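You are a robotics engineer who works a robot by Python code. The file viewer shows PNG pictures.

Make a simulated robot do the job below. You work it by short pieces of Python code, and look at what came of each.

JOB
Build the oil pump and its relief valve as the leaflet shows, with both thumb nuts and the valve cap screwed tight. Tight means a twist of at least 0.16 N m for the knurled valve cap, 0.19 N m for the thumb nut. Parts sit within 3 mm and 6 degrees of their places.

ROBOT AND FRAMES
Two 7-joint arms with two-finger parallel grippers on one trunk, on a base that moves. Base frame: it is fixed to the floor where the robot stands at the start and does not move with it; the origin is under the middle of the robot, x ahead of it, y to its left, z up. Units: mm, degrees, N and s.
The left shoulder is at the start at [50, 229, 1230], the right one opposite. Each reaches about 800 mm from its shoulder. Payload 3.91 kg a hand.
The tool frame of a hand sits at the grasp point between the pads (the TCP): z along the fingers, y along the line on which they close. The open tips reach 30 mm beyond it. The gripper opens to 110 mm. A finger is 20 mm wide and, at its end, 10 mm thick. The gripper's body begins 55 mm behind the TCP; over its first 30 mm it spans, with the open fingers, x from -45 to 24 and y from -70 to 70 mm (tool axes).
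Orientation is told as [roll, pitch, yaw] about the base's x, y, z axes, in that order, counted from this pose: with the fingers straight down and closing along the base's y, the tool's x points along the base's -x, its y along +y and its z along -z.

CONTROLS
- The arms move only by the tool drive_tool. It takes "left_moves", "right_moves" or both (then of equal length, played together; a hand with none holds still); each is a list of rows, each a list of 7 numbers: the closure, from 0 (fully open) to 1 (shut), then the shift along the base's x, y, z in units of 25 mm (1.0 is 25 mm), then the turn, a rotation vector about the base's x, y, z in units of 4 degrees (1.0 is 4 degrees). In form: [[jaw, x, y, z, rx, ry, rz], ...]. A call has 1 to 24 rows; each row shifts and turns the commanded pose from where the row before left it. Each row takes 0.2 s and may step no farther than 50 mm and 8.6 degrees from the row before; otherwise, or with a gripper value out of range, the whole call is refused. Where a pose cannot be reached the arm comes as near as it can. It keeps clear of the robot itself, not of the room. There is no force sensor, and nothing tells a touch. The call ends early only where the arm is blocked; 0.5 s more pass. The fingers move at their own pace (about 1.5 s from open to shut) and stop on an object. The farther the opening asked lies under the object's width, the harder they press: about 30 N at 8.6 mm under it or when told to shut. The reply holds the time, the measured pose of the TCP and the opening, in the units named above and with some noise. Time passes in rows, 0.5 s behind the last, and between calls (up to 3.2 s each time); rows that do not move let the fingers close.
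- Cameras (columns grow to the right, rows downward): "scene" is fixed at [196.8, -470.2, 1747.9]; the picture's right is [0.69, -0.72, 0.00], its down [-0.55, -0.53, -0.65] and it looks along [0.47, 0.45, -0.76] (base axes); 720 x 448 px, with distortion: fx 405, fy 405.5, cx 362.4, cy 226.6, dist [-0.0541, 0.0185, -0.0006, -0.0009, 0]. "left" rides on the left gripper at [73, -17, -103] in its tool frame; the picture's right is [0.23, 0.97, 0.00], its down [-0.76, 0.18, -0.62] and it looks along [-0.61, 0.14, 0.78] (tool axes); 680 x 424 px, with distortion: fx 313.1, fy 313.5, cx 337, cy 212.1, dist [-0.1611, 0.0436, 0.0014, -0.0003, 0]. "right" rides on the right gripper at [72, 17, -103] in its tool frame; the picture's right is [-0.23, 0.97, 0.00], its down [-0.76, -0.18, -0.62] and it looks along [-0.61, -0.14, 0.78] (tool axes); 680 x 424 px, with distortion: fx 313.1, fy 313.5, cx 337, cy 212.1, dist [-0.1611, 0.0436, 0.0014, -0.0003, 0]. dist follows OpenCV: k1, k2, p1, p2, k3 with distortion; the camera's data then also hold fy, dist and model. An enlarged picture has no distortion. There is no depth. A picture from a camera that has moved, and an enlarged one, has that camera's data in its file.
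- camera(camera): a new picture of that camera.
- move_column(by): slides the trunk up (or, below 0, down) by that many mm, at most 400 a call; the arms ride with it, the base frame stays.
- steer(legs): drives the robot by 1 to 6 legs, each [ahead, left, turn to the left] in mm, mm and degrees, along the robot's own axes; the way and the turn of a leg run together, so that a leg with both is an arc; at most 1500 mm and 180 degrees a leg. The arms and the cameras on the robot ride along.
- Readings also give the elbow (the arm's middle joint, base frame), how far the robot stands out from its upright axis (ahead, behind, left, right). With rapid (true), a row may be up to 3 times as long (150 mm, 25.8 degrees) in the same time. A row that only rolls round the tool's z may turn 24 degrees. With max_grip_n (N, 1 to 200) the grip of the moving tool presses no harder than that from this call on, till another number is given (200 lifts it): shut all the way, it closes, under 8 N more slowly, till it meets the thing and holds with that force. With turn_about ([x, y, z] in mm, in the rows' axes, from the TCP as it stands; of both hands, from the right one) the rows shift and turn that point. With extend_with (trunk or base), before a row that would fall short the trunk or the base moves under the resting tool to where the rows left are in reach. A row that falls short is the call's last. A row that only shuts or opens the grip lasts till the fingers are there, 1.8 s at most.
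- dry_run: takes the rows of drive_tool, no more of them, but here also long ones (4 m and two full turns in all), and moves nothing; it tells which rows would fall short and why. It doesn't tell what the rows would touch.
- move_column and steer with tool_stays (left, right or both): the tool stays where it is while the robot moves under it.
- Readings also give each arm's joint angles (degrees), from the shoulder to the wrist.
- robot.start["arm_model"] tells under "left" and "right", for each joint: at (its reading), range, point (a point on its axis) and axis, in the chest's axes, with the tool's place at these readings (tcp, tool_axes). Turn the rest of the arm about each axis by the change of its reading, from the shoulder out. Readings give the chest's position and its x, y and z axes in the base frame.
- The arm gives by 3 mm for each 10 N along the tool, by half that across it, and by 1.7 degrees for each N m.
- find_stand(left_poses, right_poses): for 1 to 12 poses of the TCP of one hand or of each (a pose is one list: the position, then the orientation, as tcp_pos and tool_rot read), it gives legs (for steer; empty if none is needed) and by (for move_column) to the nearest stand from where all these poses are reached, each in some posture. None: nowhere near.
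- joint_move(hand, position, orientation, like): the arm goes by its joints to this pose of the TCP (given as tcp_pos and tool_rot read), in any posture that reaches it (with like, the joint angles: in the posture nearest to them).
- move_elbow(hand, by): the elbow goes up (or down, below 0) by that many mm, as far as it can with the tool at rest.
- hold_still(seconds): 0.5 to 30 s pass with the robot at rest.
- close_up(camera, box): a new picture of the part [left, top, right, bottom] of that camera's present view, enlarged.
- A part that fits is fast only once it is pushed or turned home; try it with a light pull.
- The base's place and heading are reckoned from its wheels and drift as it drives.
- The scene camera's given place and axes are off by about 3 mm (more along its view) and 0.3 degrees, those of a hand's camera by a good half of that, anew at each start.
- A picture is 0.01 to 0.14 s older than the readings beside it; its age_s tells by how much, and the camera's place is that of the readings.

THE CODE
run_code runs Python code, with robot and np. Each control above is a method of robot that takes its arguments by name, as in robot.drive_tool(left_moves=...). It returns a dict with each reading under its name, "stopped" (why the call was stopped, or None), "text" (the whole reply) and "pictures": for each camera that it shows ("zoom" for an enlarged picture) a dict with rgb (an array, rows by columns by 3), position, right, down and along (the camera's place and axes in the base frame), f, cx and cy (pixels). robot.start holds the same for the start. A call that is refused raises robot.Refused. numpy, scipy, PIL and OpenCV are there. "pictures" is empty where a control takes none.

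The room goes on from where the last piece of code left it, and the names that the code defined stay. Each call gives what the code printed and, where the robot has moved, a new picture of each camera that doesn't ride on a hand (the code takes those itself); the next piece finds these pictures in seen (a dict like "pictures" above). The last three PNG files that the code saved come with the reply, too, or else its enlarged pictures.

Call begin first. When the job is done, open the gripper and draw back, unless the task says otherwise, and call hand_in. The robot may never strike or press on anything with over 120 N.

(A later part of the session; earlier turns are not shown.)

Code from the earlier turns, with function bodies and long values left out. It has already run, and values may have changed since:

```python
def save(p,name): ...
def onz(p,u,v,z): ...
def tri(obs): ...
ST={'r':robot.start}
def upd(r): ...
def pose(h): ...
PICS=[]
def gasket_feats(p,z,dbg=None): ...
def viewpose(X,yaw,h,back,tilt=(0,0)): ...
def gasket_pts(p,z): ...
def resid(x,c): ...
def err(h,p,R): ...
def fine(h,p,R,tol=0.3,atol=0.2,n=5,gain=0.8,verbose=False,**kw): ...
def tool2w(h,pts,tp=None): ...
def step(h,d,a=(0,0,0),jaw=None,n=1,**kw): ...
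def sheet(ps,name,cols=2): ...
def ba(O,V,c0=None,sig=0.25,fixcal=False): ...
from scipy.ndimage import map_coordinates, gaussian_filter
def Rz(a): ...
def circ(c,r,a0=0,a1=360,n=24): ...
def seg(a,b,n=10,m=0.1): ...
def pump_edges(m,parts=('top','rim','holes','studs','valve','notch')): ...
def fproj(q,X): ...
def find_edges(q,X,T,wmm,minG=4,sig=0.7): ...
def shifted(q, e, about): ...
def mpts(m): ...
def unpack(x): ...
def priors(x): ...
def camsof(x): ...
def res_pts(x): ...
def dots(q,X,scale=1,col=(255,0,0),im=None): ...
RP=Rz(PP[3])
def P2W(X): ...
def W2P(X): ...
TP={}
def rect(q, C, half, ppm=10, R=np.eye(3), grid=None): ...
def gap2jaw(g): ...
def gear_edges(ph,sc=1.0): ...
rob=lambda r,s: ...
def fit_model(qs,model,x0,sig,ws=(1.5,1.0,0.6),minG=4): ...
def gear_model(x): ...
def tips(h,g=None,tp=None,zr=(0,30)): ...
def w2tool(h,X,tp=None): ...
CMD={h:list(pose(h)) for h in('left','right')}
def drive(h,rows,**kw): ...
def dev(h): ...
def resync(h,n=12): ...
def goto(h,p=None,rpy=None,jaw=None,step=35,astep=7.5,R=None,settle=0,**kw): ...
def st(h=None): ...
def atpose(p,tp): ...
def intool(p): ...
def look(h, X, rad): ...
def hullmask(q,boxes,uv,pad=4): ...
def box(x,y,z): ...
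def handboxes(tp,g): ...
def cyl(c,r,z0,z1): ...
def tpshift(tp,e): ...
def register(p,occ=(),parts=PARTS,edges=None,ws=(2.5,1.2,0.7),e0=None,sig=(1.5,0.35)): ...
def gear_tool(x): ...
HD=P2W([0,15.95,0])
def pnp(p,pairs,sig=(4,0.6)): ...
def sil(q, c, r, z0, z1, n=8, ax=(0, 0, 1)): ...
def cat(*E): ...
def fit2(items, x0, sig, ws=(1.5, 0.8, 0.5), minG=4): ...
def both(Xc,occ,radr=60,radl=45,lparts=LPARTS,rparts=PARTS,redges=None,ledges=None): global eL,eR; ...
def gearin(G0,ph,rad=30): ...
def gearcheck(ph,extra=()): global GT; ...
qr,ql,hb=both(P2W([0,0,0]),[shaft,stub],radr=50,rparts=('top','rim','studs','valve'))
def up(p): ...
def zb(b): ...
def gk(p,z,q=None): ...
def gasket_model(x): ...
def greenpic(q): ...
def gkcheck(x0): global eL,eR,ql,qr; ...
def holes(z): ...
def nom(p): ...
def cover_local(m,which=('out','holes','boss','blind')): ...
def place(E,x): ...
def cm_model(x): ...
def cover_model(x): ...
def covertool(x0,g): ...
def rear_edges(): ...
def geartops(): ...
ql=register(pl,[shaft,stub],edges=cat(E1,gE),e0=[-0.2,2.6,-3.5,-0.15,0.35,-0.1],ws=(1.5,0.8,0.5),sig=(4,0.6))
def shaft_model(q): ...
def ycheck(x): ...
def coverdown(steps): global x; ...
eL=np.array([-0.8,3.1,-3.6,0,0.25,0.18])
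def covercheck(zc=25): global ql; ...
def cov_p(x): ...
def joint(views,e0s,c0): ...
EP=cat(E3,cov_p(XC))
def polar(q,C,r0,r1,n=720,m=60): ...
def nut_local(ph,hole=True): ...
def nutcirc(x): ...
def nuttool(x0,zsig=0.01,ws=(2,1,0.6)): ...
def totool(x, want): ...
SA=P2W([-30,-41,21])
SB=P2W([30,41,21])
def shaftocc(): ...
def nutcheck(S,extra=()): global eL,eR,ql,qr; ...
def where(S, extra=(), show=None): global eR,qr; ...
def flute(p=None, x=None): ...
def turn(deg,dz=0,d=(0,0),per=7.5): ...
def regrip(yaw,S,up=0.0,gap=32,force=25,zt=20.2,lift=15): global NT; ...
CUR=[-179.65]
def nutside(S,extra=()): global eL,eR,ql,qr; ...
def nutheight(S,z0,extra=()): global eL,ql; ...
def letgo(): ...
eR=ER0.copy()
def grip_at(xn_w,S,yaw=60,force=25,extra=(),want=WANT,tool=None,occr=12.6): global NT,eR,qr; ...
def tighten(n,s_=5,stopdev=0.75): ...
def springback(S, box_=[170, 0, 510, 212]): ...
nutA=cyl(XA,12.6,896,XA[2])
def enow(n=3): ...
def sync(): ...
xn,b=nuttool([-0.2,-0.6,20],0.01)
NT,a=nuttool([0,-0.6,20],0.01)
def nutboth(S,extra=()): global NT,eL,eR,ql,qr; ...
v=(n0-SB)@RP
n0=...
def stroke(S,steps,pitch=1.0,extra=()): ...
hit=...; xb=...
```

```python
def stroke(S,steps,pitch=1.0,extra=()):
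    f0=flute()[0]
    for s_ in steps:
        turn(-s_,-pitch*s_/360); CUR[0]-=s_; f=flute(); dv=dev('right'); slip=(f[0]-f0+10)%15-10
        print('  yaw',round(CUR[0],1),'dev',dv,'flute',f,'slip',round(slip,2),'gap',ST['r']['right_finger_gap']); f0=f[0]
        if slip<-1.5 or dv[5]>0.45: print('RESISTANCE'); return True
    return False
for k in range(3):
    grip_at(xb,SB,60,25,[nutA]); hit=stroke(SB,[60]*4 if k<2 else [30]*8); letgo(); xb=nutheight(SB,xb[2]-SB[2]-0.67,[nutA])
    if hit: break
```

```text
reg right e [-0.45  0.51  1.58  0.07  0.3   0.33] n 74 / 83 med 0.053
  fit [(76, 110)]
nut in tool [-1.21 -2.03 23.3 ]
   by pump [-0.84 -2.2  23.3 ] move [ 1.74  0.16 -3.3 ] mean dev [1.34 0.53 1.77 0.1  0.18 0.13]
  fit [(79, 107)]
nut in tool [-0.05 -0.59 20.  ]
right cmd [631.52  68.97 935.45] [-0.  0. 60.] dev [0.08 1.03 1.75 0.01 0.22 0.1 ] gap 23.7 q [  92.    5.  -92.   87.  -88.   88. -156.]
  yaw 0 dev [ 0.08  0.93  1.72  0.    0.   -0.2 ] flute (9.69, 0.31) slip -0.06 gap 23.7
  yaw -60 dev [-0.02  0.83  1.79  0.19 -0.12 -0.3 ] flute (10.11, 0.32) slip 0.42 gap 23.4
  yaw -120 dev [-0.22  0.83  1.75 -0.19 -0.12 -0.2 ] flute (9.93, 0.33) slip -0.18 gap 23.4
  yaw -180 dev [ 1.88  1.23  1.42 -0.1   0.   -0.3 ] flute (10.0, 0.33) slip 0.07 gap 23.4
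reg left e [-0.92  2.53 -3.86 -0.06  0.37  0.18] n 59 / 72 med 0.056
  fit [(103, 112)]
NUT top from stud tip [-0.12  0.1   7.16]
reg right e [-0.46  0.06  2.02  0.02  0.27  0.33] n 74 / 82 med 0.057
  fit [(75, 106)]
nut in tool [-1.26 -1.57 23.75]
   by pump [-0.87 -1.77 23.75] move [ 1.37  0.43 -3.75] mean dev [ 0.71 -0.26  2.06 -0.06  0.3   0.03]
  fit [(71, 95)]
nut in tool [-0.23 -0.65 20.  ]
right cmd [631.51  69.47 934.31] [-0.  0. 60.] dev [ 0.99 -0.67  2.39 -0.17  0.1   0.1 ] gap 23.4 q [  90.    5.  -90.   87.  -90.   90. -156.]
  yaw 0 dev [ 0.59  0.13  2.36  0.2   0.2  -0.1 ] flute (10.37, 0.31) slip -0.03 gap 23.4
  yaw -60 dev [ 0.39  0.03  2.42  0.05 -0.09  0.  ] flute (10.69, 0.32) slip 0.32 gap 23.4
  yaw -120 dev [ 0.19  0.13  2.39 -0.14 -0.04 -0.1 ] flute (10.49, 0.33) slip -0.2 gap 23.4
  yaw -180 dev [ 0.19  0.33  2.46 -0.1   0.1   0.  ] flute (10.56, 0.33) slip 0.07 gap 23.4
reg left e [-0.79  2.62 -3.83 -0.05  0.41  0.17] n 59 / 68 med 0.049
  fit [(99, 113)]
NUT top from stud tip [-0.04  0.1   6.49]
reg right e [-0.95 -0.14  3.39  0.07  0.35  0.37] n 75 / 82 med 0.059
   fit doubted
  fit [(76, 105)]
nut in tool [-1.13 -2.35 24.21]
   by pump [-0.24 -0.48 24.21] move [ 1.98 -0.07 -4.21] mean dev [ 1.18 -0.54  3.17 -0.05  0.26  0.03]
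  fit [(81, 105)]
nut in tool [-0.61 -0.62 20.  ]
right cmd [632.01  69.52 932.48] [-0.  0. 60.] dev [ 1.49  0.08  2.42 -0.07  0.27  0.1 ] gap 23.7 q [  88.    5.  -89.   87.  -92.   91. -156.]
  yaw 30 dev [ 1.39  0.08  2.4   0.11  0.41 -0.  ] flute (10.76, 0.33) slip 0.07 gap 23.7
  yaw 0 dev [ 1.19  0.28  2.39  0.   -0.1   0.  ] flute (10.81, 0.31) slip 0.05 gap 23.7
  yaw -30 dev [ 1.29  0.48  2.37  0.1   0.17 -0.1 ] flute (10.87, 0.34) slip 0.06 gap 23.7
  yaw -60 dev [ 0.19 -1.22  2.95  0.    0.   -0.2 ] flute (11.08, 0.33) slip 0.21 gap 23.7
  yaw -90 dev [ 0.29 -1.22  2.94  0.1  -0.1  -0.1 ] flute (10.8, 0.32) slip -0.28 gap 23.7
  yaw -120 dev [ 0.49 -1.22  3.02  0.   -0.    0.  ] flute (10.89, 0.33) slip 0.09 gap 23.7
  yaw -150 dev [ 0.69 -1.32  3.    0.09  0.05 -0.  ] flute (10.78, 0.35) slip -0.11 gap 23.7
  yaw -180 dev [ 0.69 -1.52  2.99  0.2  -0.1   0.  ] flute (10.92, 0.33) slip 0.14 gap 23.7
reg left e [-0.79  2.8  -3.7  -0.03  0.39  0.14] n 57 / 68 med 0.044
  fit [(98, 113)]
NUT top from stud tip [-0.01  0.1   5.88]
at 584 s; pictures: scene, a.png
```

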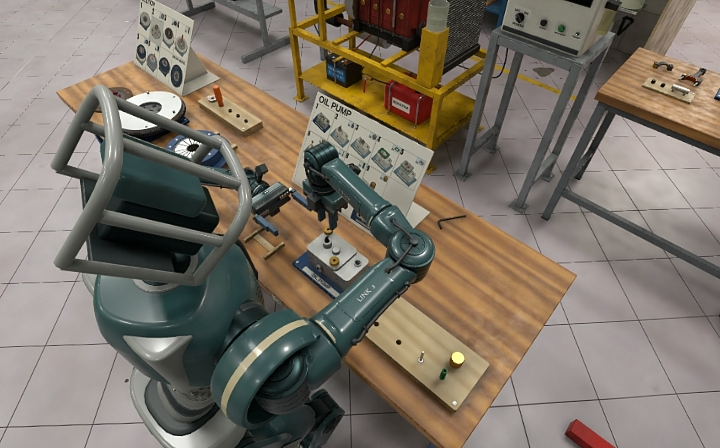

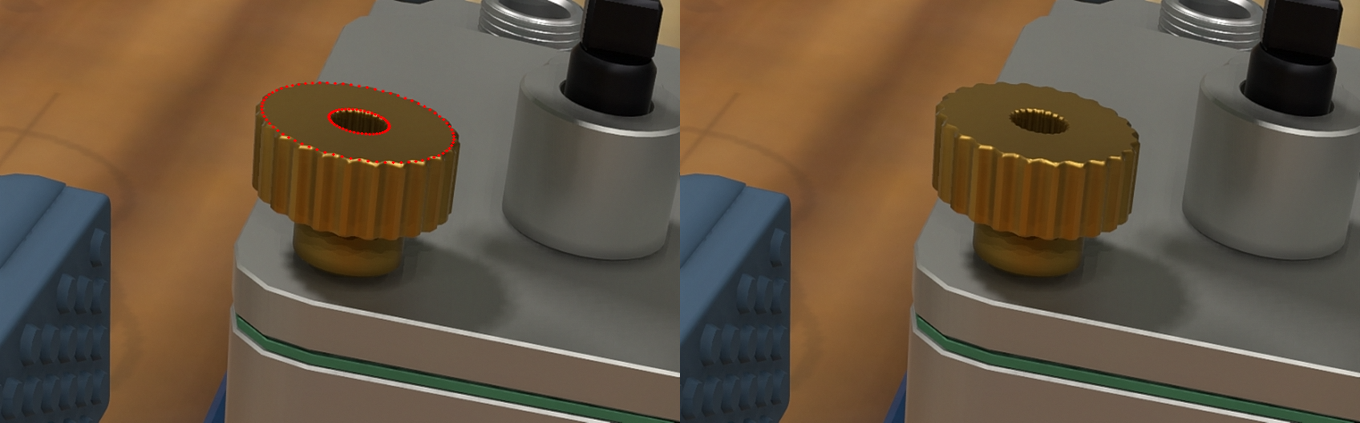

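```python
def tighten(n,s_=5,stopdev=0.9,nslip=3):
    f0=flute()[0]; ns=0; net=0
    for i in range(n):
        turn(-s_); CUR[0]-=s_; f=flute(); dv=dev('right'); slip=(f[0]-f0+11)%15-11; f0=f[0]; net+=s_+slip
        print('yaw',round(CUR[0],1),'dev',dv,'flute',f,'slip',round(slip,2),'net',round(net,1),'gap',ST['r']['right_finger_gap'])
        ns=ns+1 if abs(slip)>0.8*s_ else 0
        if ns>=nslip: print('fingers slip'); return True
        if dv[5]>stopdev: print('twist reached'); return True
    return False
grip_at(xb,SB,60,200,[nutA]); done=tighten(34,7)
```

```text
reg right e [-0.7   0.02  3.78 -0.09  0.38  0.26] n 75 / 83 med 0.059
  fit [(77, 112)]
nut in tool [-1.41 -0.94 23.88]
   by pump [-1.16 -1.09 23.88] move [ 0.9   0.88 -3.88] mean dev [0.3  0.31 4.37 0.29 0.11 0.2 ]
  fit [(71, 95)]
nut in tool [ 0.87 -0.47 20.  ]
right cmd [631.9   69.42 931.27] [-0. -0. 60.] dev [ 1.5   0.28  3.93  0.27  0.07 -0.1 ] gap 23.2 q [  87.    5.  -87.   87.  -93.   92. -156.]
yaw 53 dev [1.6  0.28 3.93 0.2  0.1  0.  ] flute (10.82, 0.32) slip -0.05 net 7.0 gap 23.2
yaw 46 dev [ 1.6   0.18  3.93  0.21 -0.07  0.  ] flute (10.8, 0.32) slip -0.02 net 13.9 gap 23.2
yaw 39 dev [ 1.7   0.18  3.93  0.34 -0.11  0.1 ] flute (10.95, 0.32) slip 0.15 net 21.1 gap 23.2
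yaw 32 dev [ 1.7   0.08  3.83  0.28 -0.06 -0.3 ] flute (11.02, 0.33) slip 0.07 net 28.1 gap 23.2
yaw 25 dev [ 1.8  -0.02  3.83  0.36 -0.05  0.  ] flute (10.98, 0.33) slip -0.04 net 35.1 gap 23.2
yaw 18 dev [ 1.8  -0.12  3.83  0.25 -0.13  0.  ] flute (11.01, 0.34) slip 0.03 net 42.1 gap 23.2
yaw 11 dev [ 1.8  -0.22  3.83  0.23 -0.16 -0.2 ] flute (10.95, 0.33) slip -0.06 net 49.1 gap 23.2
yaw 4 dev [ 2.5  -0.02  4.33  0.11 -0.19 -0.2 ] flute (11.1, 0.31) slip 0.15 net 56.2 gap 23.2
yaw -3 dev [ 2.5  -0.12  4.23  0.19 -0.21 -0.1 ] flute (11.04, 0.32) slip -0.06 net 63.2 gap 23.2
yaw -10 dev [ 2.5  -0.22  4.23  0.16 -0.23 -0.1 ] flute (11.1, 0.33) slip 0.06 net 70.2 gap 23.2
yaw -17 dev [ 2.4  -0.22  4.23  0.08 -0.44  0.2 ] flute (10.94, 0.33) slip -0.16 net 77.1 gap 23.2
yaw -24 dev [ 2.5  -0.42  4.23  0.18 -0.08 -0.1 ] flute (11.05, 0.33) slip 0.11 net 84.2 gap 23.2
yaw -31 dev [ 2.4  -0.52  4.23  0.03 -0.14 -0.3 ] flute (11.19, 0.33) slip 0.14 net 91.3 gap 23.2
yaw -38 dev [ 2.3  -0.52  4.13  0.1  -0.2   0.  ] flute (11.18, 0.34) slip -0.01 net 98.3 gap 23.2
yaw -45 dev [ 1.1  -0.82  5.03 -0.   -0.28 -0.1 ] flute (11.4, 0.34) slip 0.22 net 105.5 gap 23.2
yaw -52 dev [ 1.   -0.82  5.03 -0.11 -0.34 -0.1 ] flute (11.33, 0.33) slip -0.07 net 112.5 gap 23.2
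yaw -59 dev [ 1.   -0.82  5.03 -0.17 -0.1  -0.2 ] flute (11.41, 0.32) slip 0.08 net 119.5 gap 23.2
yaw -66 dev [ 1.   -0.82  5.03 -0.13  0.05 -0.1 ] flute (11.41, 0.34) slip 0.0 net 126.5 gap 23.2
yaw -73 dev [ 0.9  -0.82  5.03 -0.32  0.01 -0.2 ] flute (11.33, 0.33) slip -0.08 net 133.5 gap 23.2
yaw -80 dev [ 0.8  -0.92  5.03  0.   -0.    0.1 ] flute (11.43, 0.33) slip 0.1 net 140.6 gap 23.2
yaw -87 dev [ 0.7  -0.82  5.03 -0.2  -0.01 -0.1 ] flute (11.49, 0.32) slip 0.06 net 147.6 gap 23.2
yaw -94 dev [ 0.6  -0.82  5.03 -0.29  0.12  0.1 ] flute (11.43, 0.33) slip -0.06 net 154.6 gap 23.2
yaw -101 dev [ 1.2   0.08  5.73 -0.29  0.06 -0.  ] flute (11.48, 0.34) slip 0.05 net 161.6 gap 23.2
yaw -108 dev [ 1.1  -0.02  5.63 -0.13 -0.06 -0.1 ] flute (11.49, 0.34) slip 0.01 net 168.6 gap 23.2
yaw -115 dev [ 1.1   0.08  5.63 -0.36  0.17  0.1 ] flute (11.63, 0.34) slip 0.14 net 175.8 gap 23.2
yaw -122 dev [ 1.    0.08  5.63 -0.14 -0.03  0.  ] flute (11.66, 0.33) slip 0.03 net 182.8 gap 23.2
yaw -129 dev [ 1.    0.18  5.63 -0.28 -0.03  0.  ] flute (11.65, 0.31) slip -0.01 net 189.8 gap 23.2
yaw -136 dev [ 0.9   0.28  5.63 -0.14  0.14 -0.2 ] flute (11.68, 0.33) slip 0.03 net 196.8 gap 23.2
yaw -143 dev [ 0.9   0.28  5.63 -0.28  0.04  0.2 ] flute (11.81, 0.32) slip 0.13 net 203.9 gap 23.2
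yaw -150 dev [ 0.9   0.38  5.63 -0.32  0.16  0.  ] flute (11.57, 0.34) slip -0.24 net 210.7 gap 23.2
yaw -157 dev [ 0.9   0.48  5.63 -0.12  0.28  0.1 ] flute (11.57, 0.33) slip 0.0 net 217.7 gap 23.2
yaw -164 dev [ 0.9   0.48  5.63 -0.08  0.29 -0.1 ] flute (11.53, 0.33) slip -0.04 net 224.7 gap 23.2
yaw -171 dev [ 0.8   0.48  5.63 -0.   -0.   -0.  ] flute (11.45, 0.33) slip -0.08 net 231.6 gap 23.2
yaw -178 dev [ 0.9   0.58  5.63 -0.01  0.2   0.1 ] flute (11.39, 0.34) slip -0.06 net 238.5 gap 23.2
at 612 s; pictures: scene, 1049_zoom.png, 1051_zoom.png, 1053_zoom.png
```

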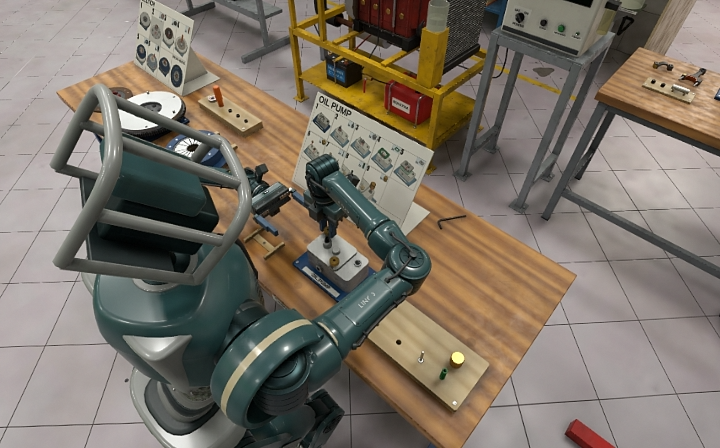

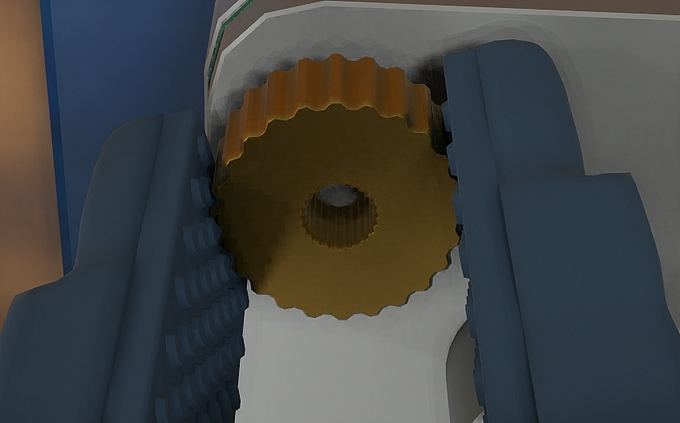

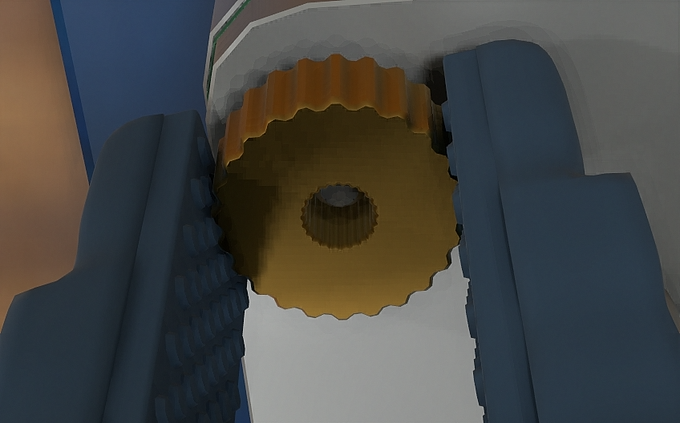

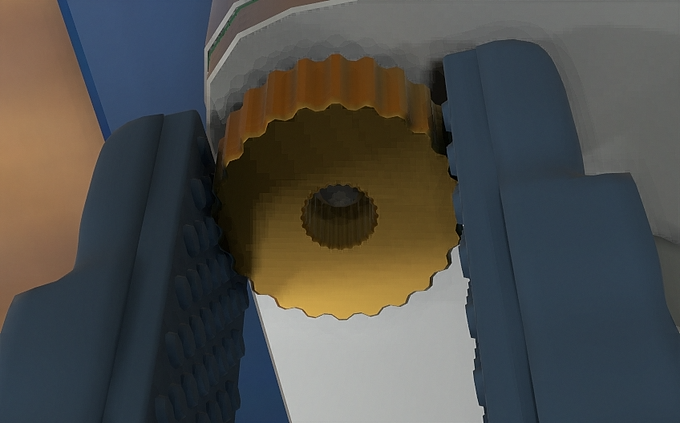

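```python
letgo(); xb=nutheight(SB,5.4,[nutA]); sync()
grip_at(xb,SB,60,200,[nutA]); done=tighten(34,7); save(PICS[-1],'b.png')
```

```text
reg left e [-0.94  2.65 -3.05  0.02  0.28  0.22] n 55 / 65 med 0.054
  fit [(99, 112)]
NUT top from stud tip [-0.17  0.1   5.38]
resync right [ 0.9  -0.59  4.95 -0.06  0.2   0.  ]
reg right e [ 0.43  0.45 -2.63  0.36 -0.08 -0.6 ] n 32 / 45 med 0.111
   fit doubted
  fit [(78, 105)]
nut in tool [-2.14 -3.51 23.55]
   by pump [-0.31 -1.   23.55] move [ 3.5   0.24 -3.55] mean dev [ 0.32  0.43 -0.27 -0.12  0.05  0.27]
  fit [(75, 102)]
nut in tool [-0.55 -0.68 20.  ]
right cmd [633.65  69.   934.82] [ 0.05 -0.2  60.  ] dev [-0.15  1.   -1.32 -0.06  0.09  0.3 ] gap 23.2 q [  86.    5.  -86.   87.  -94.   94. -156.]
yaw 53 dev [-0.15  0.9  -1.32 -0.13  0.16  0.4 ] flute (9.57, 0.32) slip -0.05 net 7.0 gap 23.2
yaw 46 dev [-0.05  1.   -1.32 -0.25  0.17  0.1 ] flute (9.51, 0.33) slip -0.06 net 13.9 gap 23.2
yaw 39 dev [-0.05  1.   -1.32 -0.37  0.22  0.4 ] flute (9.61, 0.32) slip 0.1 net 21.0 gap 23.2
yaw 32 dev [ 0.05  0.9  -1.32 -0.09  0.42  0.4 ] flute (9.83, 0.33) slip 0.22 net 28.2 gap 23.2
yaw 25 dev [ 0.05  0.9  -1.32 -0.12  0.38  0.2 ] flute (9.62, 0.33) slip -0.21 net 35.0 gap 23.2
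yaw 18 dev [ 0.05  0.9  -1.32 -0.08  0.4   0.1 ] flute (9.77, 0.33) slip 0.15 net 42.1 gap 23.2
yaw 11 dev [ 0.05  0.8  -1.32 -0.05  0.5   0.4 ] flute (9.59, 0.34) slip -0.18 net 49.0 gap 23.2
yaw 4 dev [ 0.15  0.8  -1.32 -0.09  0.59  0.5 ] flute (9.51, 0.34) slip -0.08 net 55.9 gap 23.2
yaw -3 dev [ 0.15  0.8  -1.32 -0.02  0.6   0.2 ] flute (9.52, 0.32) slip 0.01 net 62.9 gap 23.2
yaw -10 dev [ 0.15  0.8  -1.32  0.18  0.78  0.6 ] flute (9.33, 0.33) slip -0.19 net 69.7 gap 23.2
yaw -17 dev [ 0.05  0.8  -1.32 -0.03  0.43  0.  ] flute (8.9, 0.34) slip -0.43 net 76.3 gap 23.2
yaw -24 dev [ 0.15  0.7  -1.22 -0.07  0.47  0.5 ] flute (8.48, 0.32) slip -0.42 net 82.9 gap 23.2
yaw -31 dev [ 0.15  0.7  -1.22  0.09  0.64  0.6 ] flute (8.22, 0.32) slip -0.26 net 89.6 gap 23.2
yaw -38 dev [ 0.15  0.7  -1.12  0.11  0.55  0.1 ] flute (7.97, 0.3) slip -0.25 net 96.3 gap 23.5
yaw -45 dev [ 0.15  0.2  -0.72  0.17  0.53  0.5 ] flute (8.53, 0.07) slip 0.56 net 103.9 gap 23.8
yaw -52 dev [ 0.35 -0.2  -0.42  0.02  0.46  0.2 ] flute (14.01, 0.27) slip -9.52 net 101.4 gap 23.8
yaw -59 dev [-0.05  0.2  -0.22  0.04  0.32 -0.2 ] flute (9.77, 0.16) slip -4.24 net 104.2 gap 23.2
yaw -66 dev [-0.15 -0.5  -0.32  0.08  0.31  0.3 ] flute (12.09, 0.4) slip 2.32 net 113.5 gap 23.2
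yaw -73 dev [-0.25 -0.5  -0.32  0.12  0.3   0.5 ] flute (3.55, 0.03) slip -8.54 net 111.9 gap 23.2
yaw -80 dev [-0.35 -0.5  -0.32  0.07  0.17  0.2 ] flute (2.31, 0.04) slip -1.24 net 117.7 gap 23.2
yaw -87 dev [-0.45 -0.4  -0.32  0.4   0.07  0.4 ] flute (0.76, 0.06) slip -1.55 net 123.1 gap 23.6
yaw -94 dev [-0.05  0.5  -0.12  0.31  0.13  0.3 ] flute (1.41, 0.29) slip 0.65 net 130.8 gap 23.8
yaw -101 dev [-0.05  0.7  -0.02  0.13  0.13  0.3 ] flute (9.32, 0.3) slip -7.09 net 130.7 gap 23.8
yaw -108 dev [ 0.05  0.5   0.18  0.14  0.11 -0.  ] flute (2.84, 0.14) slip -6.48 net 131.2 gap 23.5
yaw -115 dev [0.05 0.5  0.28 0.24 0.05 0.2 ] flute (10.69, 0.26) slip -7.15 net 131.1 gap 23.5
fingers slip
at 642 s; pictures: scene, a.png, b.png
```

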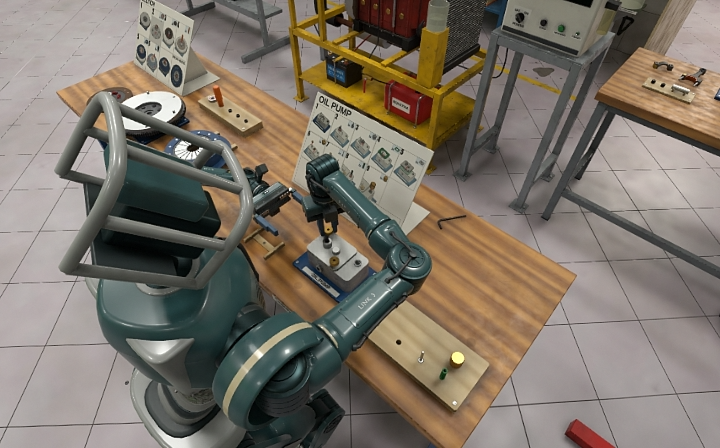

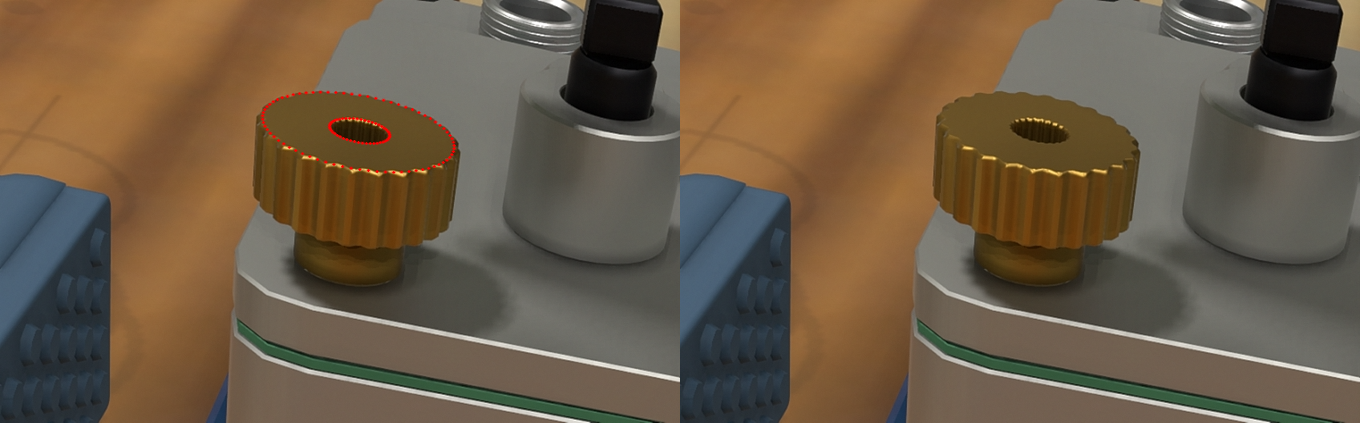

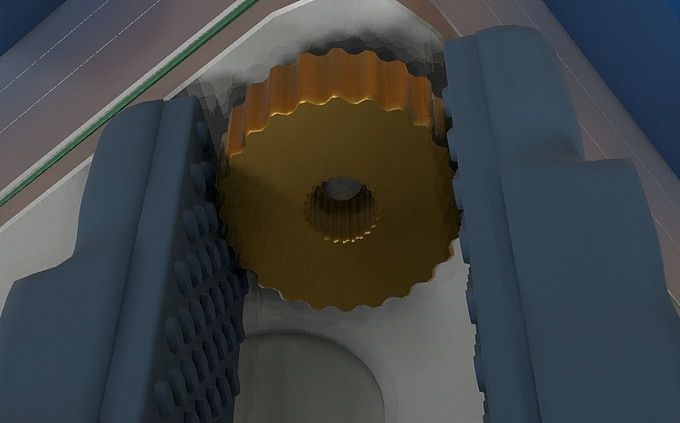

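```python
def fluteL(S,ztop,R_=11.7,k=24):
    q=atpose(look('left',S+[0,0,ztop-5],18),tpshift(CMD['left'],eL)); c=S+[0,0,ztop]
    v=q['position']-c; a0=np.degrees(np.arctan2(v[1],v[0])); a=np.radians(a0+np.arange(-45,45,0.25)); prof=0
    for dz in(-3,-4,-5,-6,-7):
        uv=fproj(q,np.c_[c[0]+R_*np.cos(a),c[1]+R_*np.sin(a),np.full(len(a),c[2]+dz)])[0]; prof=prof+map_coordinates(q['sm'].mean(2),[uv[:,1],uv[:,0]],order=1)
    prof=(prof-prof.mean())*np.hanning(len(a)); return round(float(np.degrees(np.angle((prof*np.exp(1j*k*a)).sum()))/k%(360/k)),2)
letgo(); xb=nutheight(SB,5.2,[nutA]); print('flute phase, side',fluteL(SB,5.2))
grip_at(xb,SB,50,200,[nutA])
for i in range(24):
    turn(-3); CUR[0]-=3; dv=dev('right'); print('yaw',round(CUR[0],1),'dev',dv,'flute',flute(),'gap',ST['r']['right_finger_gap'])
letgo(); xb=nutheight(SB,5.2,[nutA]); print('flute phase, side',fluteL(SB,5.2))
```

```text
reg left e [-1.21  2.44 -3.42  0.05  0.3   0.23] n 49 / 55 med 0.036
  fit [(95, 110)]
NUT top from stud tip [-0.32  0.11  5.32]
flute phase, side 9.84
reg right e [-2.08  0.52 -0.47  0.1   0.31  0.36] n 79 / 90 med 0.088
  fit [(81, 109)]
nut in tool [-1.81 -2.1  23.68]
   by pump [-1.5  -2.26 23.68] move [ 2.19  0.27 -3.68] mean dev [-0.44  0.56 -0.33  0.03  0.3   0.03]
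  fit [(72, 101)]
nut in tool [-0.12 -0.56 20.  ]
right cmd [633.01  68.92 934.97] [ 0.05 -0.2  50.  ] dev [-1.71  0.58  0.03  0.08  0.26  0.  ] gap 23.7 q [  85.    5.  -86.   87.  -95.   94. -146.]
yaw 47 dev [-1.71  0.58  0.03  0.03  0.18  0.2 ] flute (7.66, 0.31) gap 23.6
yaw 44 dev [-1.71  0.58  0.03  0.11  0.25  0.  ] flute (4.64, 0.31) gap 23.8
yaw 41 dev [-1.71  0.58  0.03  0.11  0.1   0.2 ] flute (1.83, 0.33) gap 23.6
yaw 38 dev [-1.71  0.58  0.03 -0.02  0.11  0.2 ] flute (14.08, 0.32) gap 23.4
yaw 35 dev [-1.71  0.58  0.03  0.1  -0.05  0.6 ] flute (12.07, 0.32) gap 23.4
yaw 32 dev [-1.81  0.58  0.03 -0.04 -0.03  0.6 ] flute (9.38, 0.33) gap 23.6
yaw 29 dev [-1.81  0.58  0.03 -0.01  0.11  0.7 ] flute (8.65, 0.33) gap 23.6
yaw 26 dev [-1.91  0.58  0.03 -0.04 -0.02  0.9 ] flute (6.59, 0.34) gap 23.6
yaw 23 dev [-1.91  0.48  0.03 -0.09  0.07  0.5 ] flute (3.79, 0.33) gap 23.5
yaw 20 dev [-1.91  0.48  0.03 -0.11 -0.15  0.3 ] flute (0.66, 0.34) gap 23.6
yaw 17 dev [-2.01  0.48  0.03 -0.05 -0.01  0.5 ] flute (13.45, 0.34) gap 23.6
yaw 14 dev [-1.41  0.68  0.03 -0.24 -0.06  0.2 ] flute (10.29, 0.23) gap 23.6
yaw 11 dev [-1.51  0.58 -0.07  0.03  0.11  0.3 ] flute (6.96, 0.32) gap 23.5
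yaw 8 dev [-1.51  0.58 -0.07  0.04  0.11  0.  ] flute (3.75, 0.32) gap 23.7
yaw 5 dev [-1.61  0.48  0.03 -0.07  0.19  0.1 ] flute (0.94, 0.31) gap 23.5
yaw 2 dev [-1.51  0.48  0.13 -0.05  0.1   0.4 ] flute (13.22, 0.33) gap 23.5
yaw -1 dev [-1.41  0.48  0.23 -0.05  0.2   0.8 ] flute (10.82, 0.22) gap 23.5
yaw -4 dev [-1.41  0.48  0.33 -0.04  0.2   0.7 ] flute (8.66, 0.23) gap 23.4
yaw -7 dev [-1.41  0.48  0.43 -0.13  0.22  0.5 ] flute (6.32, 0.21) gap 23.8
yaw -10 dev [-1.31  0.38  0.53  0.    0.3   0.5 ] flute (3.64, 0.09) gap 23.6
yaw -13 dev [ 0.59 -1.22 -1.27  0.02  0.3   0.3 ] flute (7.02, 0.03) gap 23.7
yaw -16 dev [ 0.69 -1.32 -1.17  0.03  0.3   0.2 ] flute (4.54, 0.09) gap 23.7
yaw -19 dev [ 0.29 -1.12 -1.07 -0.05  0.33  0.4 ] flute (9.28, 0.07) gap 23.7
yaw -22 dev [ 0.19 -1.12 -0.97 -0.21  0.41  0.4 ] flute (7.27, 0.21) gap 23.6
reg left e [-1.15  2.28 -3.59  0.03  0.3   0.22] n 66 / 74 med 0.047
  fit [(96, 116)]
NUT top from stud tip [-0.29  0.11  5.31]
flute phase, side 1.84
at 668 s; pictures: scene, a.png
```

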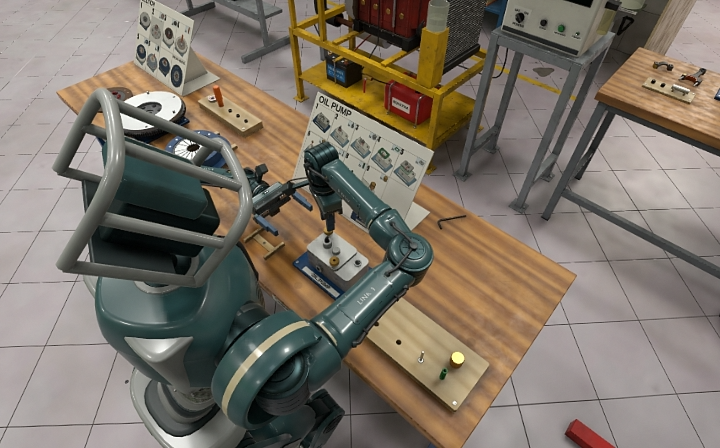

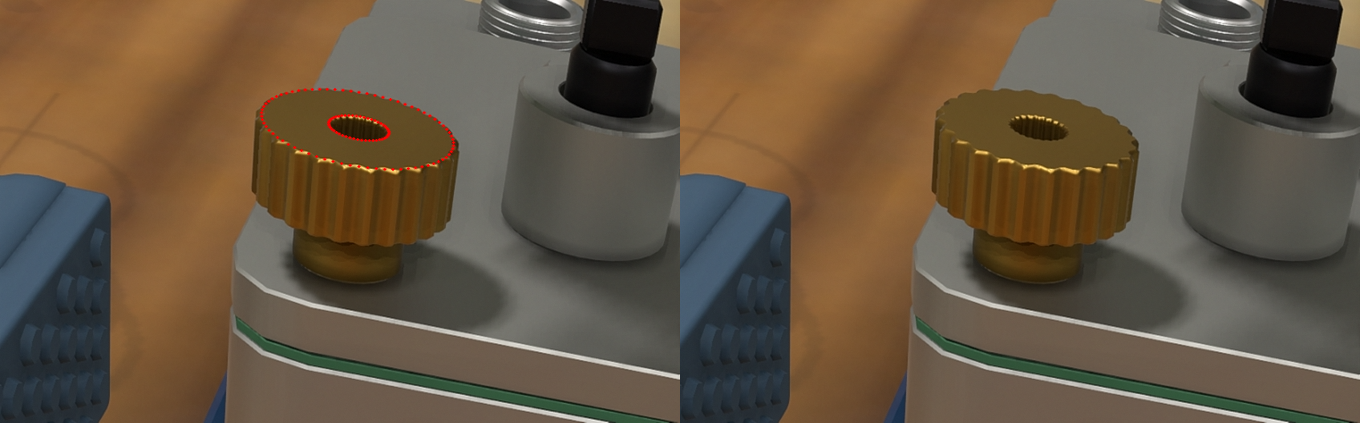

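```python
XB=xb.copy(); nutB=cyl(XB,12.6,896,XB[2])
step('right',[0,0,20],n=2); goto('right',[SA[0],SA[1],985],[0,0,CUR[0]]); goto('right',[SA[0],SA[1],970])
xa=nutheight(SA,5.6,[nutB]); print('flute phase, side',fluteL(SA,5.6))
grip_at(xa,SA,50,200,[nutB])
for i in range(24):
    turn(-3); CUR[0]-=3; dv=dev('right'); print('yaw',round(CUR[0],1),'devyaw',round(dv[5],2),'flute',flute(),'gap',ST['r']['right_finger_gap'])
letgo(); xa=nutheight(SA,5.6,[nutB]); print('flute phase, side',fluteL(SA,5.6)); st('right')
```

```text
reg left e [-1.26  1.16 -3.3   0.2   0.33  0.31] n 68 / 75 med 0.046
  fit [(95, 116)]
NUT top from stud tip [0.01 0.1  5.47]
flute phase, side 9.32
reg right e [-1.64  0.79  0.14 -0.13  0.21  0.22] n 79 / 81 med 0.058
  fit [(77, 116)]
nut in tool [-1.47 -1.19 24.08]
   by pump [-1.31 -1.32 24.08] move [ 1.27  0.59 -4.08] mean dev [-0.28  0.53  0.01 -0.17  0.    0.2 ]
  fit [(77, 103)]
nut in tool [-0.38 -0.49 20.  ]
right cmd [574.67 -14.64 934.51] [-0.  0. 50.] dev [-1.57 -0.56  0.19 -0.13 -0.15  0.1 ] gap 23.9 q [  85.   21.  -85.  112.  -93.   95. -138.]
yaw 47 devyaw 0.4 flute (7.15, 0.32) gap 23.9
yaw 44 devyaw 0.4 flute (4.25, 0.33) gap 23.5
yaw 41 devyaw 0.0 flute (0.5, 0.34) gap 23.4
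yaw 38 devyaw 0.6 flute (13.46, 0.34) gap 23.4
yaw 35 devyaw 0.5 flute (10.47, 0.34) gap 23.4
yaw 32 devyaw 0.6 flute (8.06, 0.33) gap 23.6
yaw 29 devyaw 0.6 flute (5.61, 0.33) gap 23.9
yaw 26 devyaw 0.7 flute (3.04, 0.33) gap 23.5
yaw 23 devyaw 0.1 flute (0.26, 0.34) gap 23.6
yaw 20 devyaw 0.5 flute (12.82, 0.34) gap 23.6
yaw 17 devyaw 0.2 flute (9.52, 0.33) gap 23.6
yaw 14 devyaw 0.3 flute (6.8, 0.33) gap 23.5
yaw 11 devyaw 0.2 flute (4.41, 0.32) gap 23.6
yaw 8 devyaw 0.5 flute (1.08, 0.31) gap 23.2
yaw 5 devyaw 0.2 flute (12.68, 0.32) gap 23.6
yaw 2 devyaw 0.5 flute (10.43, 0.3) gap 23.5
yaw -1 devyaw 0.6 flute (8.05, 0.33) gap 23.5
yaw -4 devyaw 0.6 flute (5.69, 0.34) gap 24.0
yaw -7 devyaw 0.5 flute (2.89, 0.35) gap 23.6
yaw -10 devyaw 0.2 flute (0.04, 0.34) gap 23.7
yaw -13 devyaw 0.3 flute (12.1, 0.34) gap 23.7
yaw -16 devyaw 0.3 flute (9.71, 0.32) gap 23.7
yaw -19 devyaw 0.3 flute (6.3, 0.33) gap 23.5
yaw -22 devyaw -0.0 flute (3.21, 0.33) gap 23.5
reg left e [-1.42  1.1  -3.25  0.2   0.27  0.31] n 68 / 75 med 0.042
  fit [(94, 113)]
NUT top from stud tip [0.03 0.1  5.48]
flute phase, side 3.79
right cmd [574.67 -14.64 969.51] [  0.   0. -22.] dev [ 0.63 -0.36 -0.41  0.2   0.24  0.1 ] gap 31.3 q [ 87.  21. -81. 112. -89.  98. -65.]
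at 690 s; pictures: scene, a.png
```

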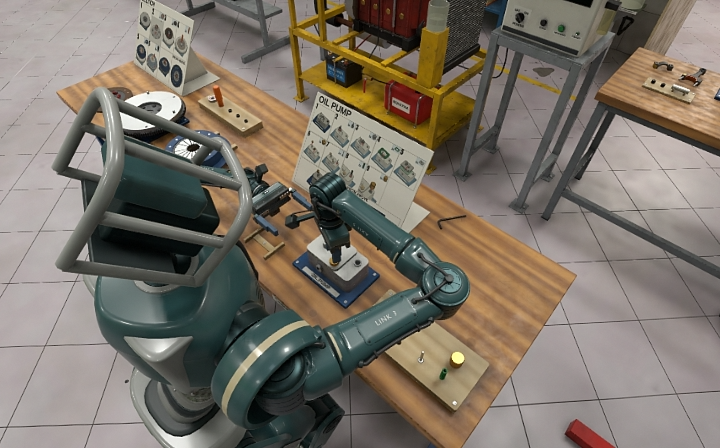

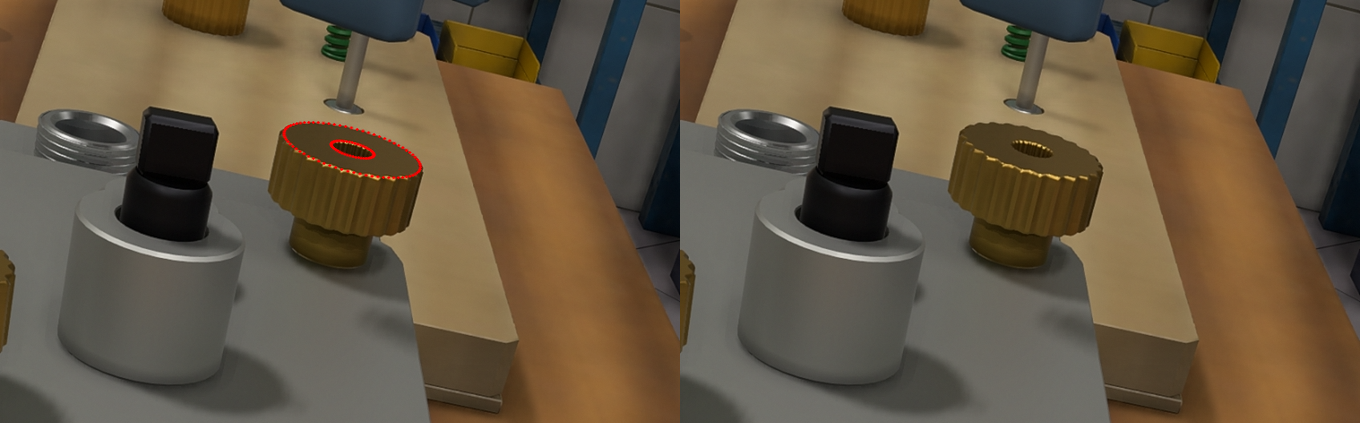

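```python
XA=xa.copy(); nutA=cyl(XA,12.6,896,XA[2])
step('right',[0,0,25],n=2); r=upd(robot.move_elbow(hand='right',by=60))
goto('left',[612,172,930],step=15)
goto('right',[580,-250,1000],[0,0,0],jaw=gap2jaw(50)); sync()
VV=[];X0=np.array([562,-350,862.])
for yaw,h,back,tilt in [(-10,85,0,(0,-22)),(-125,100,0,(0,-20))]:
    P,R=viewpose(X0,yaw,h,back,tilt); goto('right',P+[0,0,15],R=R,step=25); goto('right',P,step=10,settle=1); st('right'); p=look('right',X0,45); p['e']=enow(2); VV.append(p)
sheet(VV,'a.png')
```

```text
resync right [-0.05  1.65 -0.07 -0.1   0.35 -0.12]
!! STOPPED/SHORT: None ['right hand out of reach, approached as far as the arm can: row 5 (row 5: joint 4 at its end (1 is at the shoulder); short by 16.0 mm and 3.0 degrees)']
Traceback (most recent call last):
  File "code104", line 8, in <module>
    P,R=viewpose(X0,yaw,h,back,tilt); goto('right',P+[0,0,15],R=R,step=25); goto('right',P,step=10,settle=1); st('right'); p=look('right',X0,45); p['e']=enow(2); VV.append(p)
                                      ~~~~^^^^^^^^^^^^^^^^^^^^^^^^^^^^^^^^
  File "code41", line 28, in goto
    return drive(h,mkrows(p0,Ra,p1,Rb,j,step,astep)+[[float(j),0,0,0,0,0,0]]*settle,**kw)
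  File "code41", line 14, in drive
    raise RuntimeError('move fell short')
RuntimeError: move fell short
at 698 s; pictures: scene
```

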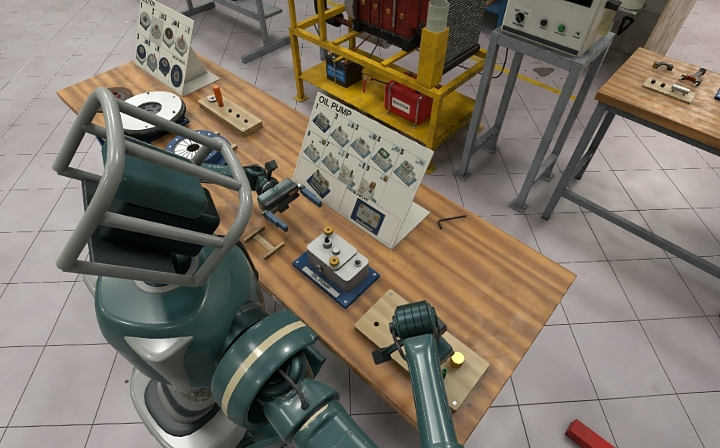

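```python
st('right'); goto('right',[570,-340,985],[0,0,0]); st('right'); sync(); goto('right',[570,-340,985],[0,0,0]); sync()
VV=[]
for yaw,h,back,tilt in [(0,85,5,(0,0)),(-135,100,0,(0,-20))]:
    P,R=viewpose(X0,yaw,h,back,tilt); goto('right',P+[0,0,20],R=R,step=25); goto('right',P,step=10,settle=1); st('right'); p=look('right',X0,45); p['e']=enow(2); VV.append(p)
sheet(VV,'a.png')
```

```text
right cmd [ 537.7 -333.4  962.3] [ -0.1 -18.7  -8.6] dev [0. 0. 0. 0. 0. 0.] gap 50.5 q [  94.   95.  -90.  144. -103.   83. -121.]
right cmd [ 570. -340.  985.] [-0.  0. -0.] dev [ 0.8  0.9  0.5  0.  -0.2  0.3] gap 50.5 q [  96.   82.  -86.  124.  -84.   97. -136.]
resync right [ 0.88  0.85 -0.5  -0.1  -0.38  0.05]
resync right [-0.33 -0.38  0.85  0.3  -0.15  0.2 ]
right cmd [ 557. -350.  947.] [-0.  0. -0.] dev [ 0.7  0.1 -0.2 -0.1  0.2  0.1] gap 50.5 q [  90.   86.  -88.  126.  -89.   92. -138.]
right cmd [ 586.18 -325.82  955.97] [   0.  -20. -135.] dev [ 0.42  0.12 -0.27  0.62 -0.09 -0.34] gap 50.5 q [ 92.  66. -91. 114. -87. 110.   6.]
at 711 s; pictures: scene, a.png
```

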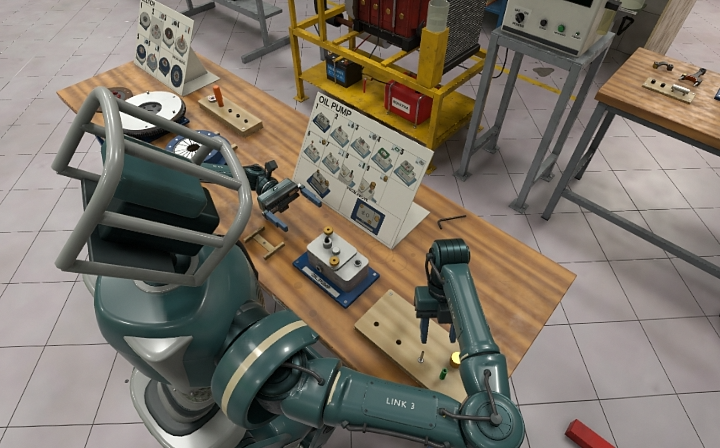

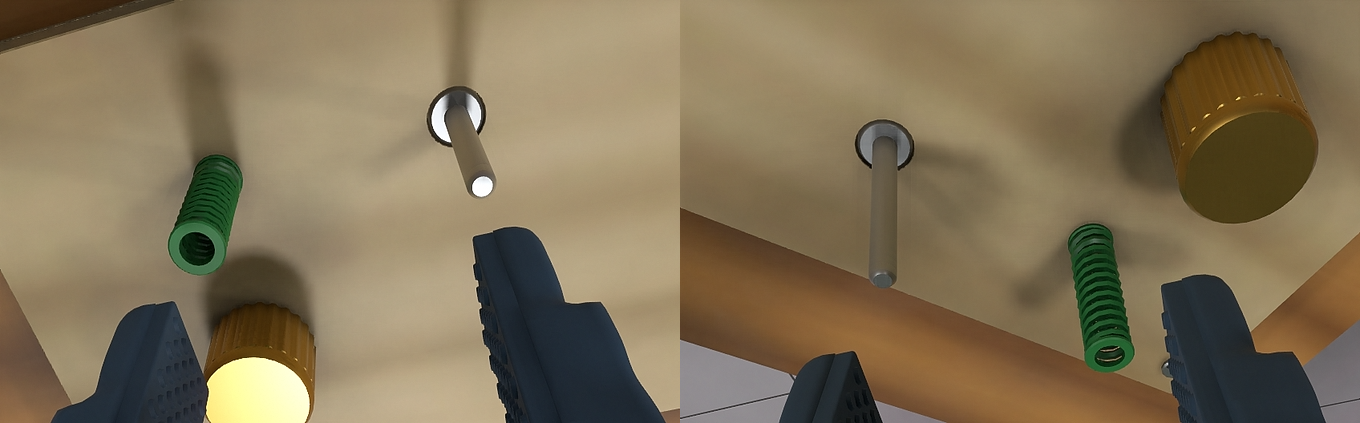

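```python
VQ=[atpose(p,tpshift(p['cmd'],p['e'])) for p in VV]
for n,(a,b) in dict(pl_top=((482,186),(202,279)),pl_hole=((456,116),(204,145)),spr_top=((197,248),(429,353)),spr_foot=((218,175),(411,241)),cap_top=((257,400),(569,166))).items():
    TP[n],e_=tri([(VQ[0],*a),(VQ[1],*b)]); print(n,TP[n],np.array(e_))
def rings(spec): return lambda x: cat(*[circ(np.r_[x[:2],x[2]+dz],x[3+i],n=40) for i,dz in enumerate(spec)])
for n,spec,r0 in(('pl_top',[0],[2.3]),('pl_hole',[0,0],[6,7.2]),('spr_top',[0,0],[3.8,6.1]),('cap_top',[0],[13.3])):
    for q in VQ:
        c=onz(q,*fproj(q,TP[n])[0][0],TP[n][2]); print(n,fit2([(q,rings(spec),[])],np.r_[c,r0],[1,1,0.01]+[1]*len(r0),ws=(0.8,0.5)))
q=VQ[1]; x=fit2([(q,lambda x:sil(q,x,x[2],850,878,12),[])],np.r_[TP['pl_top'][:2],3],[1,1,1],ws=(1,0.5)); print('stem',x)
x=fit2([(q,lambda x:sil(q,x,x[2],843,858,12),[])],np.r_[TP['cap_top'][:2],14],[1,1,1],ws=(1.5,0.5)); print('cap',x)
```

```text
pl_top [ 552.18 -318.62  885.13] [0.26 0.26]
pl_hole [ 552.2  -318.58  839.28] [0.31 0.31]
spr_top [ 553.6  -378.23  880.93] [0.07 0.07]
spr_foot [ 553.16 -378.51  839.35] [0.35 0.35]
cap_top [ 602.79 -380.8   866.12] [0.27 0.27]
  fit [(40, 40)]
pl_top [ 552.31 -318.88  885.13    1.98]
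  fit [(37, 39)]
pl_top [ 551.67 -318.69  885.13    1.99]
  fit [(66, 68)]
pl_hole [ 552.51 -318.92  839.28    5.87    6.99]
  fit [(69, 69)]
pl_hole [ 551.89 -318.5   839.28    5.95    7.01]
  fit [(74, 80)]
spr_top [ 553.74 -378.5   880.93    3.73    5.96]
  fit [(60, 74)]
spr_top [ 553.09 -378.59  880.93    3.59    6.17]
  fit [(22, 23)]
cap_top [ 603.39 -380.99  866.12   13.72]
  fit [(10, 10)]
cap_top [ 602.14 -381.51  866.12   13.43]
  fit [(24, 24)]
stem [ 552.1  -318.44    2.9 ]
  fit [(22, 22)]
cap [ 602.54 -380.56   14.69]
at 711 s; pictures: none, as the robot has not moved
```

```python
def ringtool(x0,radii,zsig=0.01,ws=(2,1,0.5),rad=18):
    p=look('right',tool2w('right',x0,CMD['right'])[0],rad); q=intool(p); g=p['gap']
    fb=[box((-10.3,10.3),(s*(g/2+0.3)-0.5,s*(g/2+15)),(-50,min(x0[2],30))) for s in(-1,1)]
    mod=lambda x: cat(*[circ(x[:3],r_,n=48) for r_ in radii])
    x=fit2([(q,mod,fb)],x0,[2,2,zsig],ws=ws); print('ring in tool',x); return x,dots(q,mod(x)[0])
PL=np.array([552.1,-318.7,885.1])
goto('right',[560,-320,975],[0,0,0],jaw=gap2jaw(22)); goto('right',[PL[0],PL[1]+0.55,925],step=12,settle=1); st('right')
e=enow(2); x,a=ringtool(w2tool('right',PL,tpshift(CMD['right'],e)),[2.0],ws=(1.2,0.8,0.5))
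step('right',totool(x,[0,-0.55,20]),n=4); st('right')
x,b=ringtool([0,-0.55,20],[2.0],ws=(1.2,0.8,0.5)); sheet([a,b],'a.png')
```

```text
right cmd [ 552.1  -318.15  925.  ] [0. 0. 0.] dev [-1.4   2.05 -1.3  -0.1   0.6  -0.1 ] gap 21.5 q [  83.   82.  -86.  130.  -93.   89. -131.]
  fit [(48, 48)]
ring in tool [-0.84 -1.52 38.9 ]
right cmd [ 552.94 -319.12  906.1 ] [0. 0. 0.] dev [-1.24  0.42 -1.   -0.2   0.6  -0.1 ] gap 21.5 q [  80.   82.  -88.  129.  -95.   86. -131.]
  fit [(48, 48)]
ring in tool [ 0.4  -0.78 20.  ]
at 718 s; pictures: scene, a.png
```

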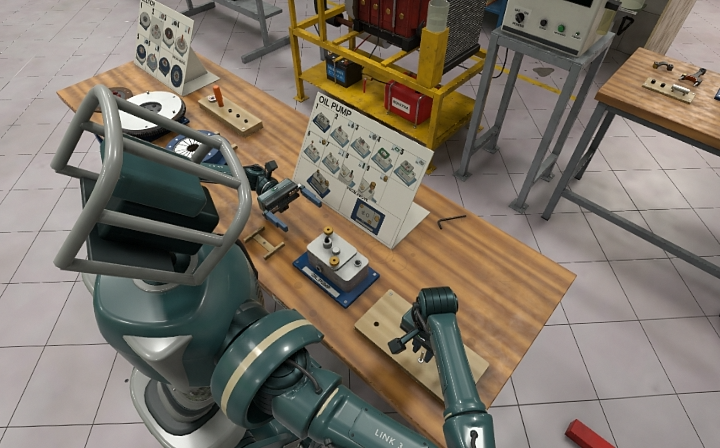

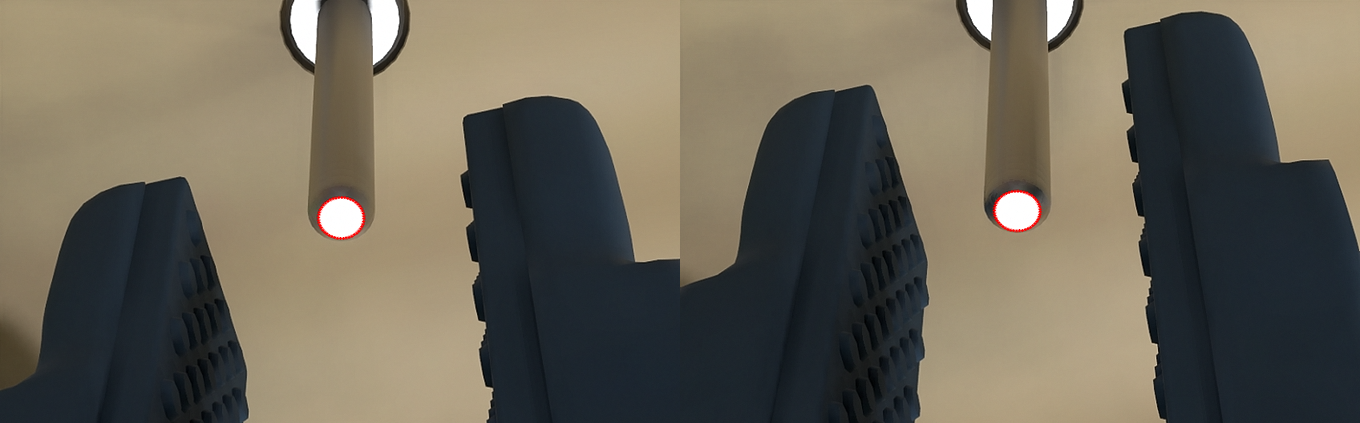

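```python
step('right',[0,0,0],jaw=1.0,max_grip_n=20); step('right',[0,0,0],n=2); st('right')
a=look('right',tool2w('right',[0,0,45],CMD['right'])[0],30)
step('right',[0,0,20],n=6); step('right',[0,0,30],n=4); st('right')
b=look('right',tool2w('right',[0,0,45],CMD['right'])[0],30); sheet([a,b],'b.png')
VB=P2W([13.95,-79.9,7]); print(VB)
goto('right',[555,-315,1020],step=20); goto('right',[VB[0],VB[1],1020],step=25); goto('right',[VB[0],VB[1],992],step=8,settle=1); st('right')
pl=look('left',P2W([5,-20,30]),62); pr=look('right',P2W([10,-50,10]),62); sheet([pl,pr],'a.png')
```

```text
right cmd [ 552.94 -319.12  906.1 ] [0. 0. 0.] dev [-1.14  0.42 -0.9  -0.2   0.6  -0.1 ] gap 5.0 q [  80.   82.  -88.  129.  -95.   86. -131.]
right cmd [ 552.94 -319.12  956.1 ] [0. 0. 0.] dev [-1.34  1.22 -1.5  -0.2   0.6  -0.1 ] gap 5.0 q [  85.   82.  -82.  130.  -88.   94. -131.]
[618.33 -52.34 895.16]
right cmd [618.33 -52.34 992.  ] [0. 0. 0.] dev [-0.33 -0.16 -0.5  -0.2   0.6  -0.1 ] gap 5.0 q [ 93.  27. -82. 107. -85.  98. -98.]
at 727 s; pictures: scene, b.png, a.png
```

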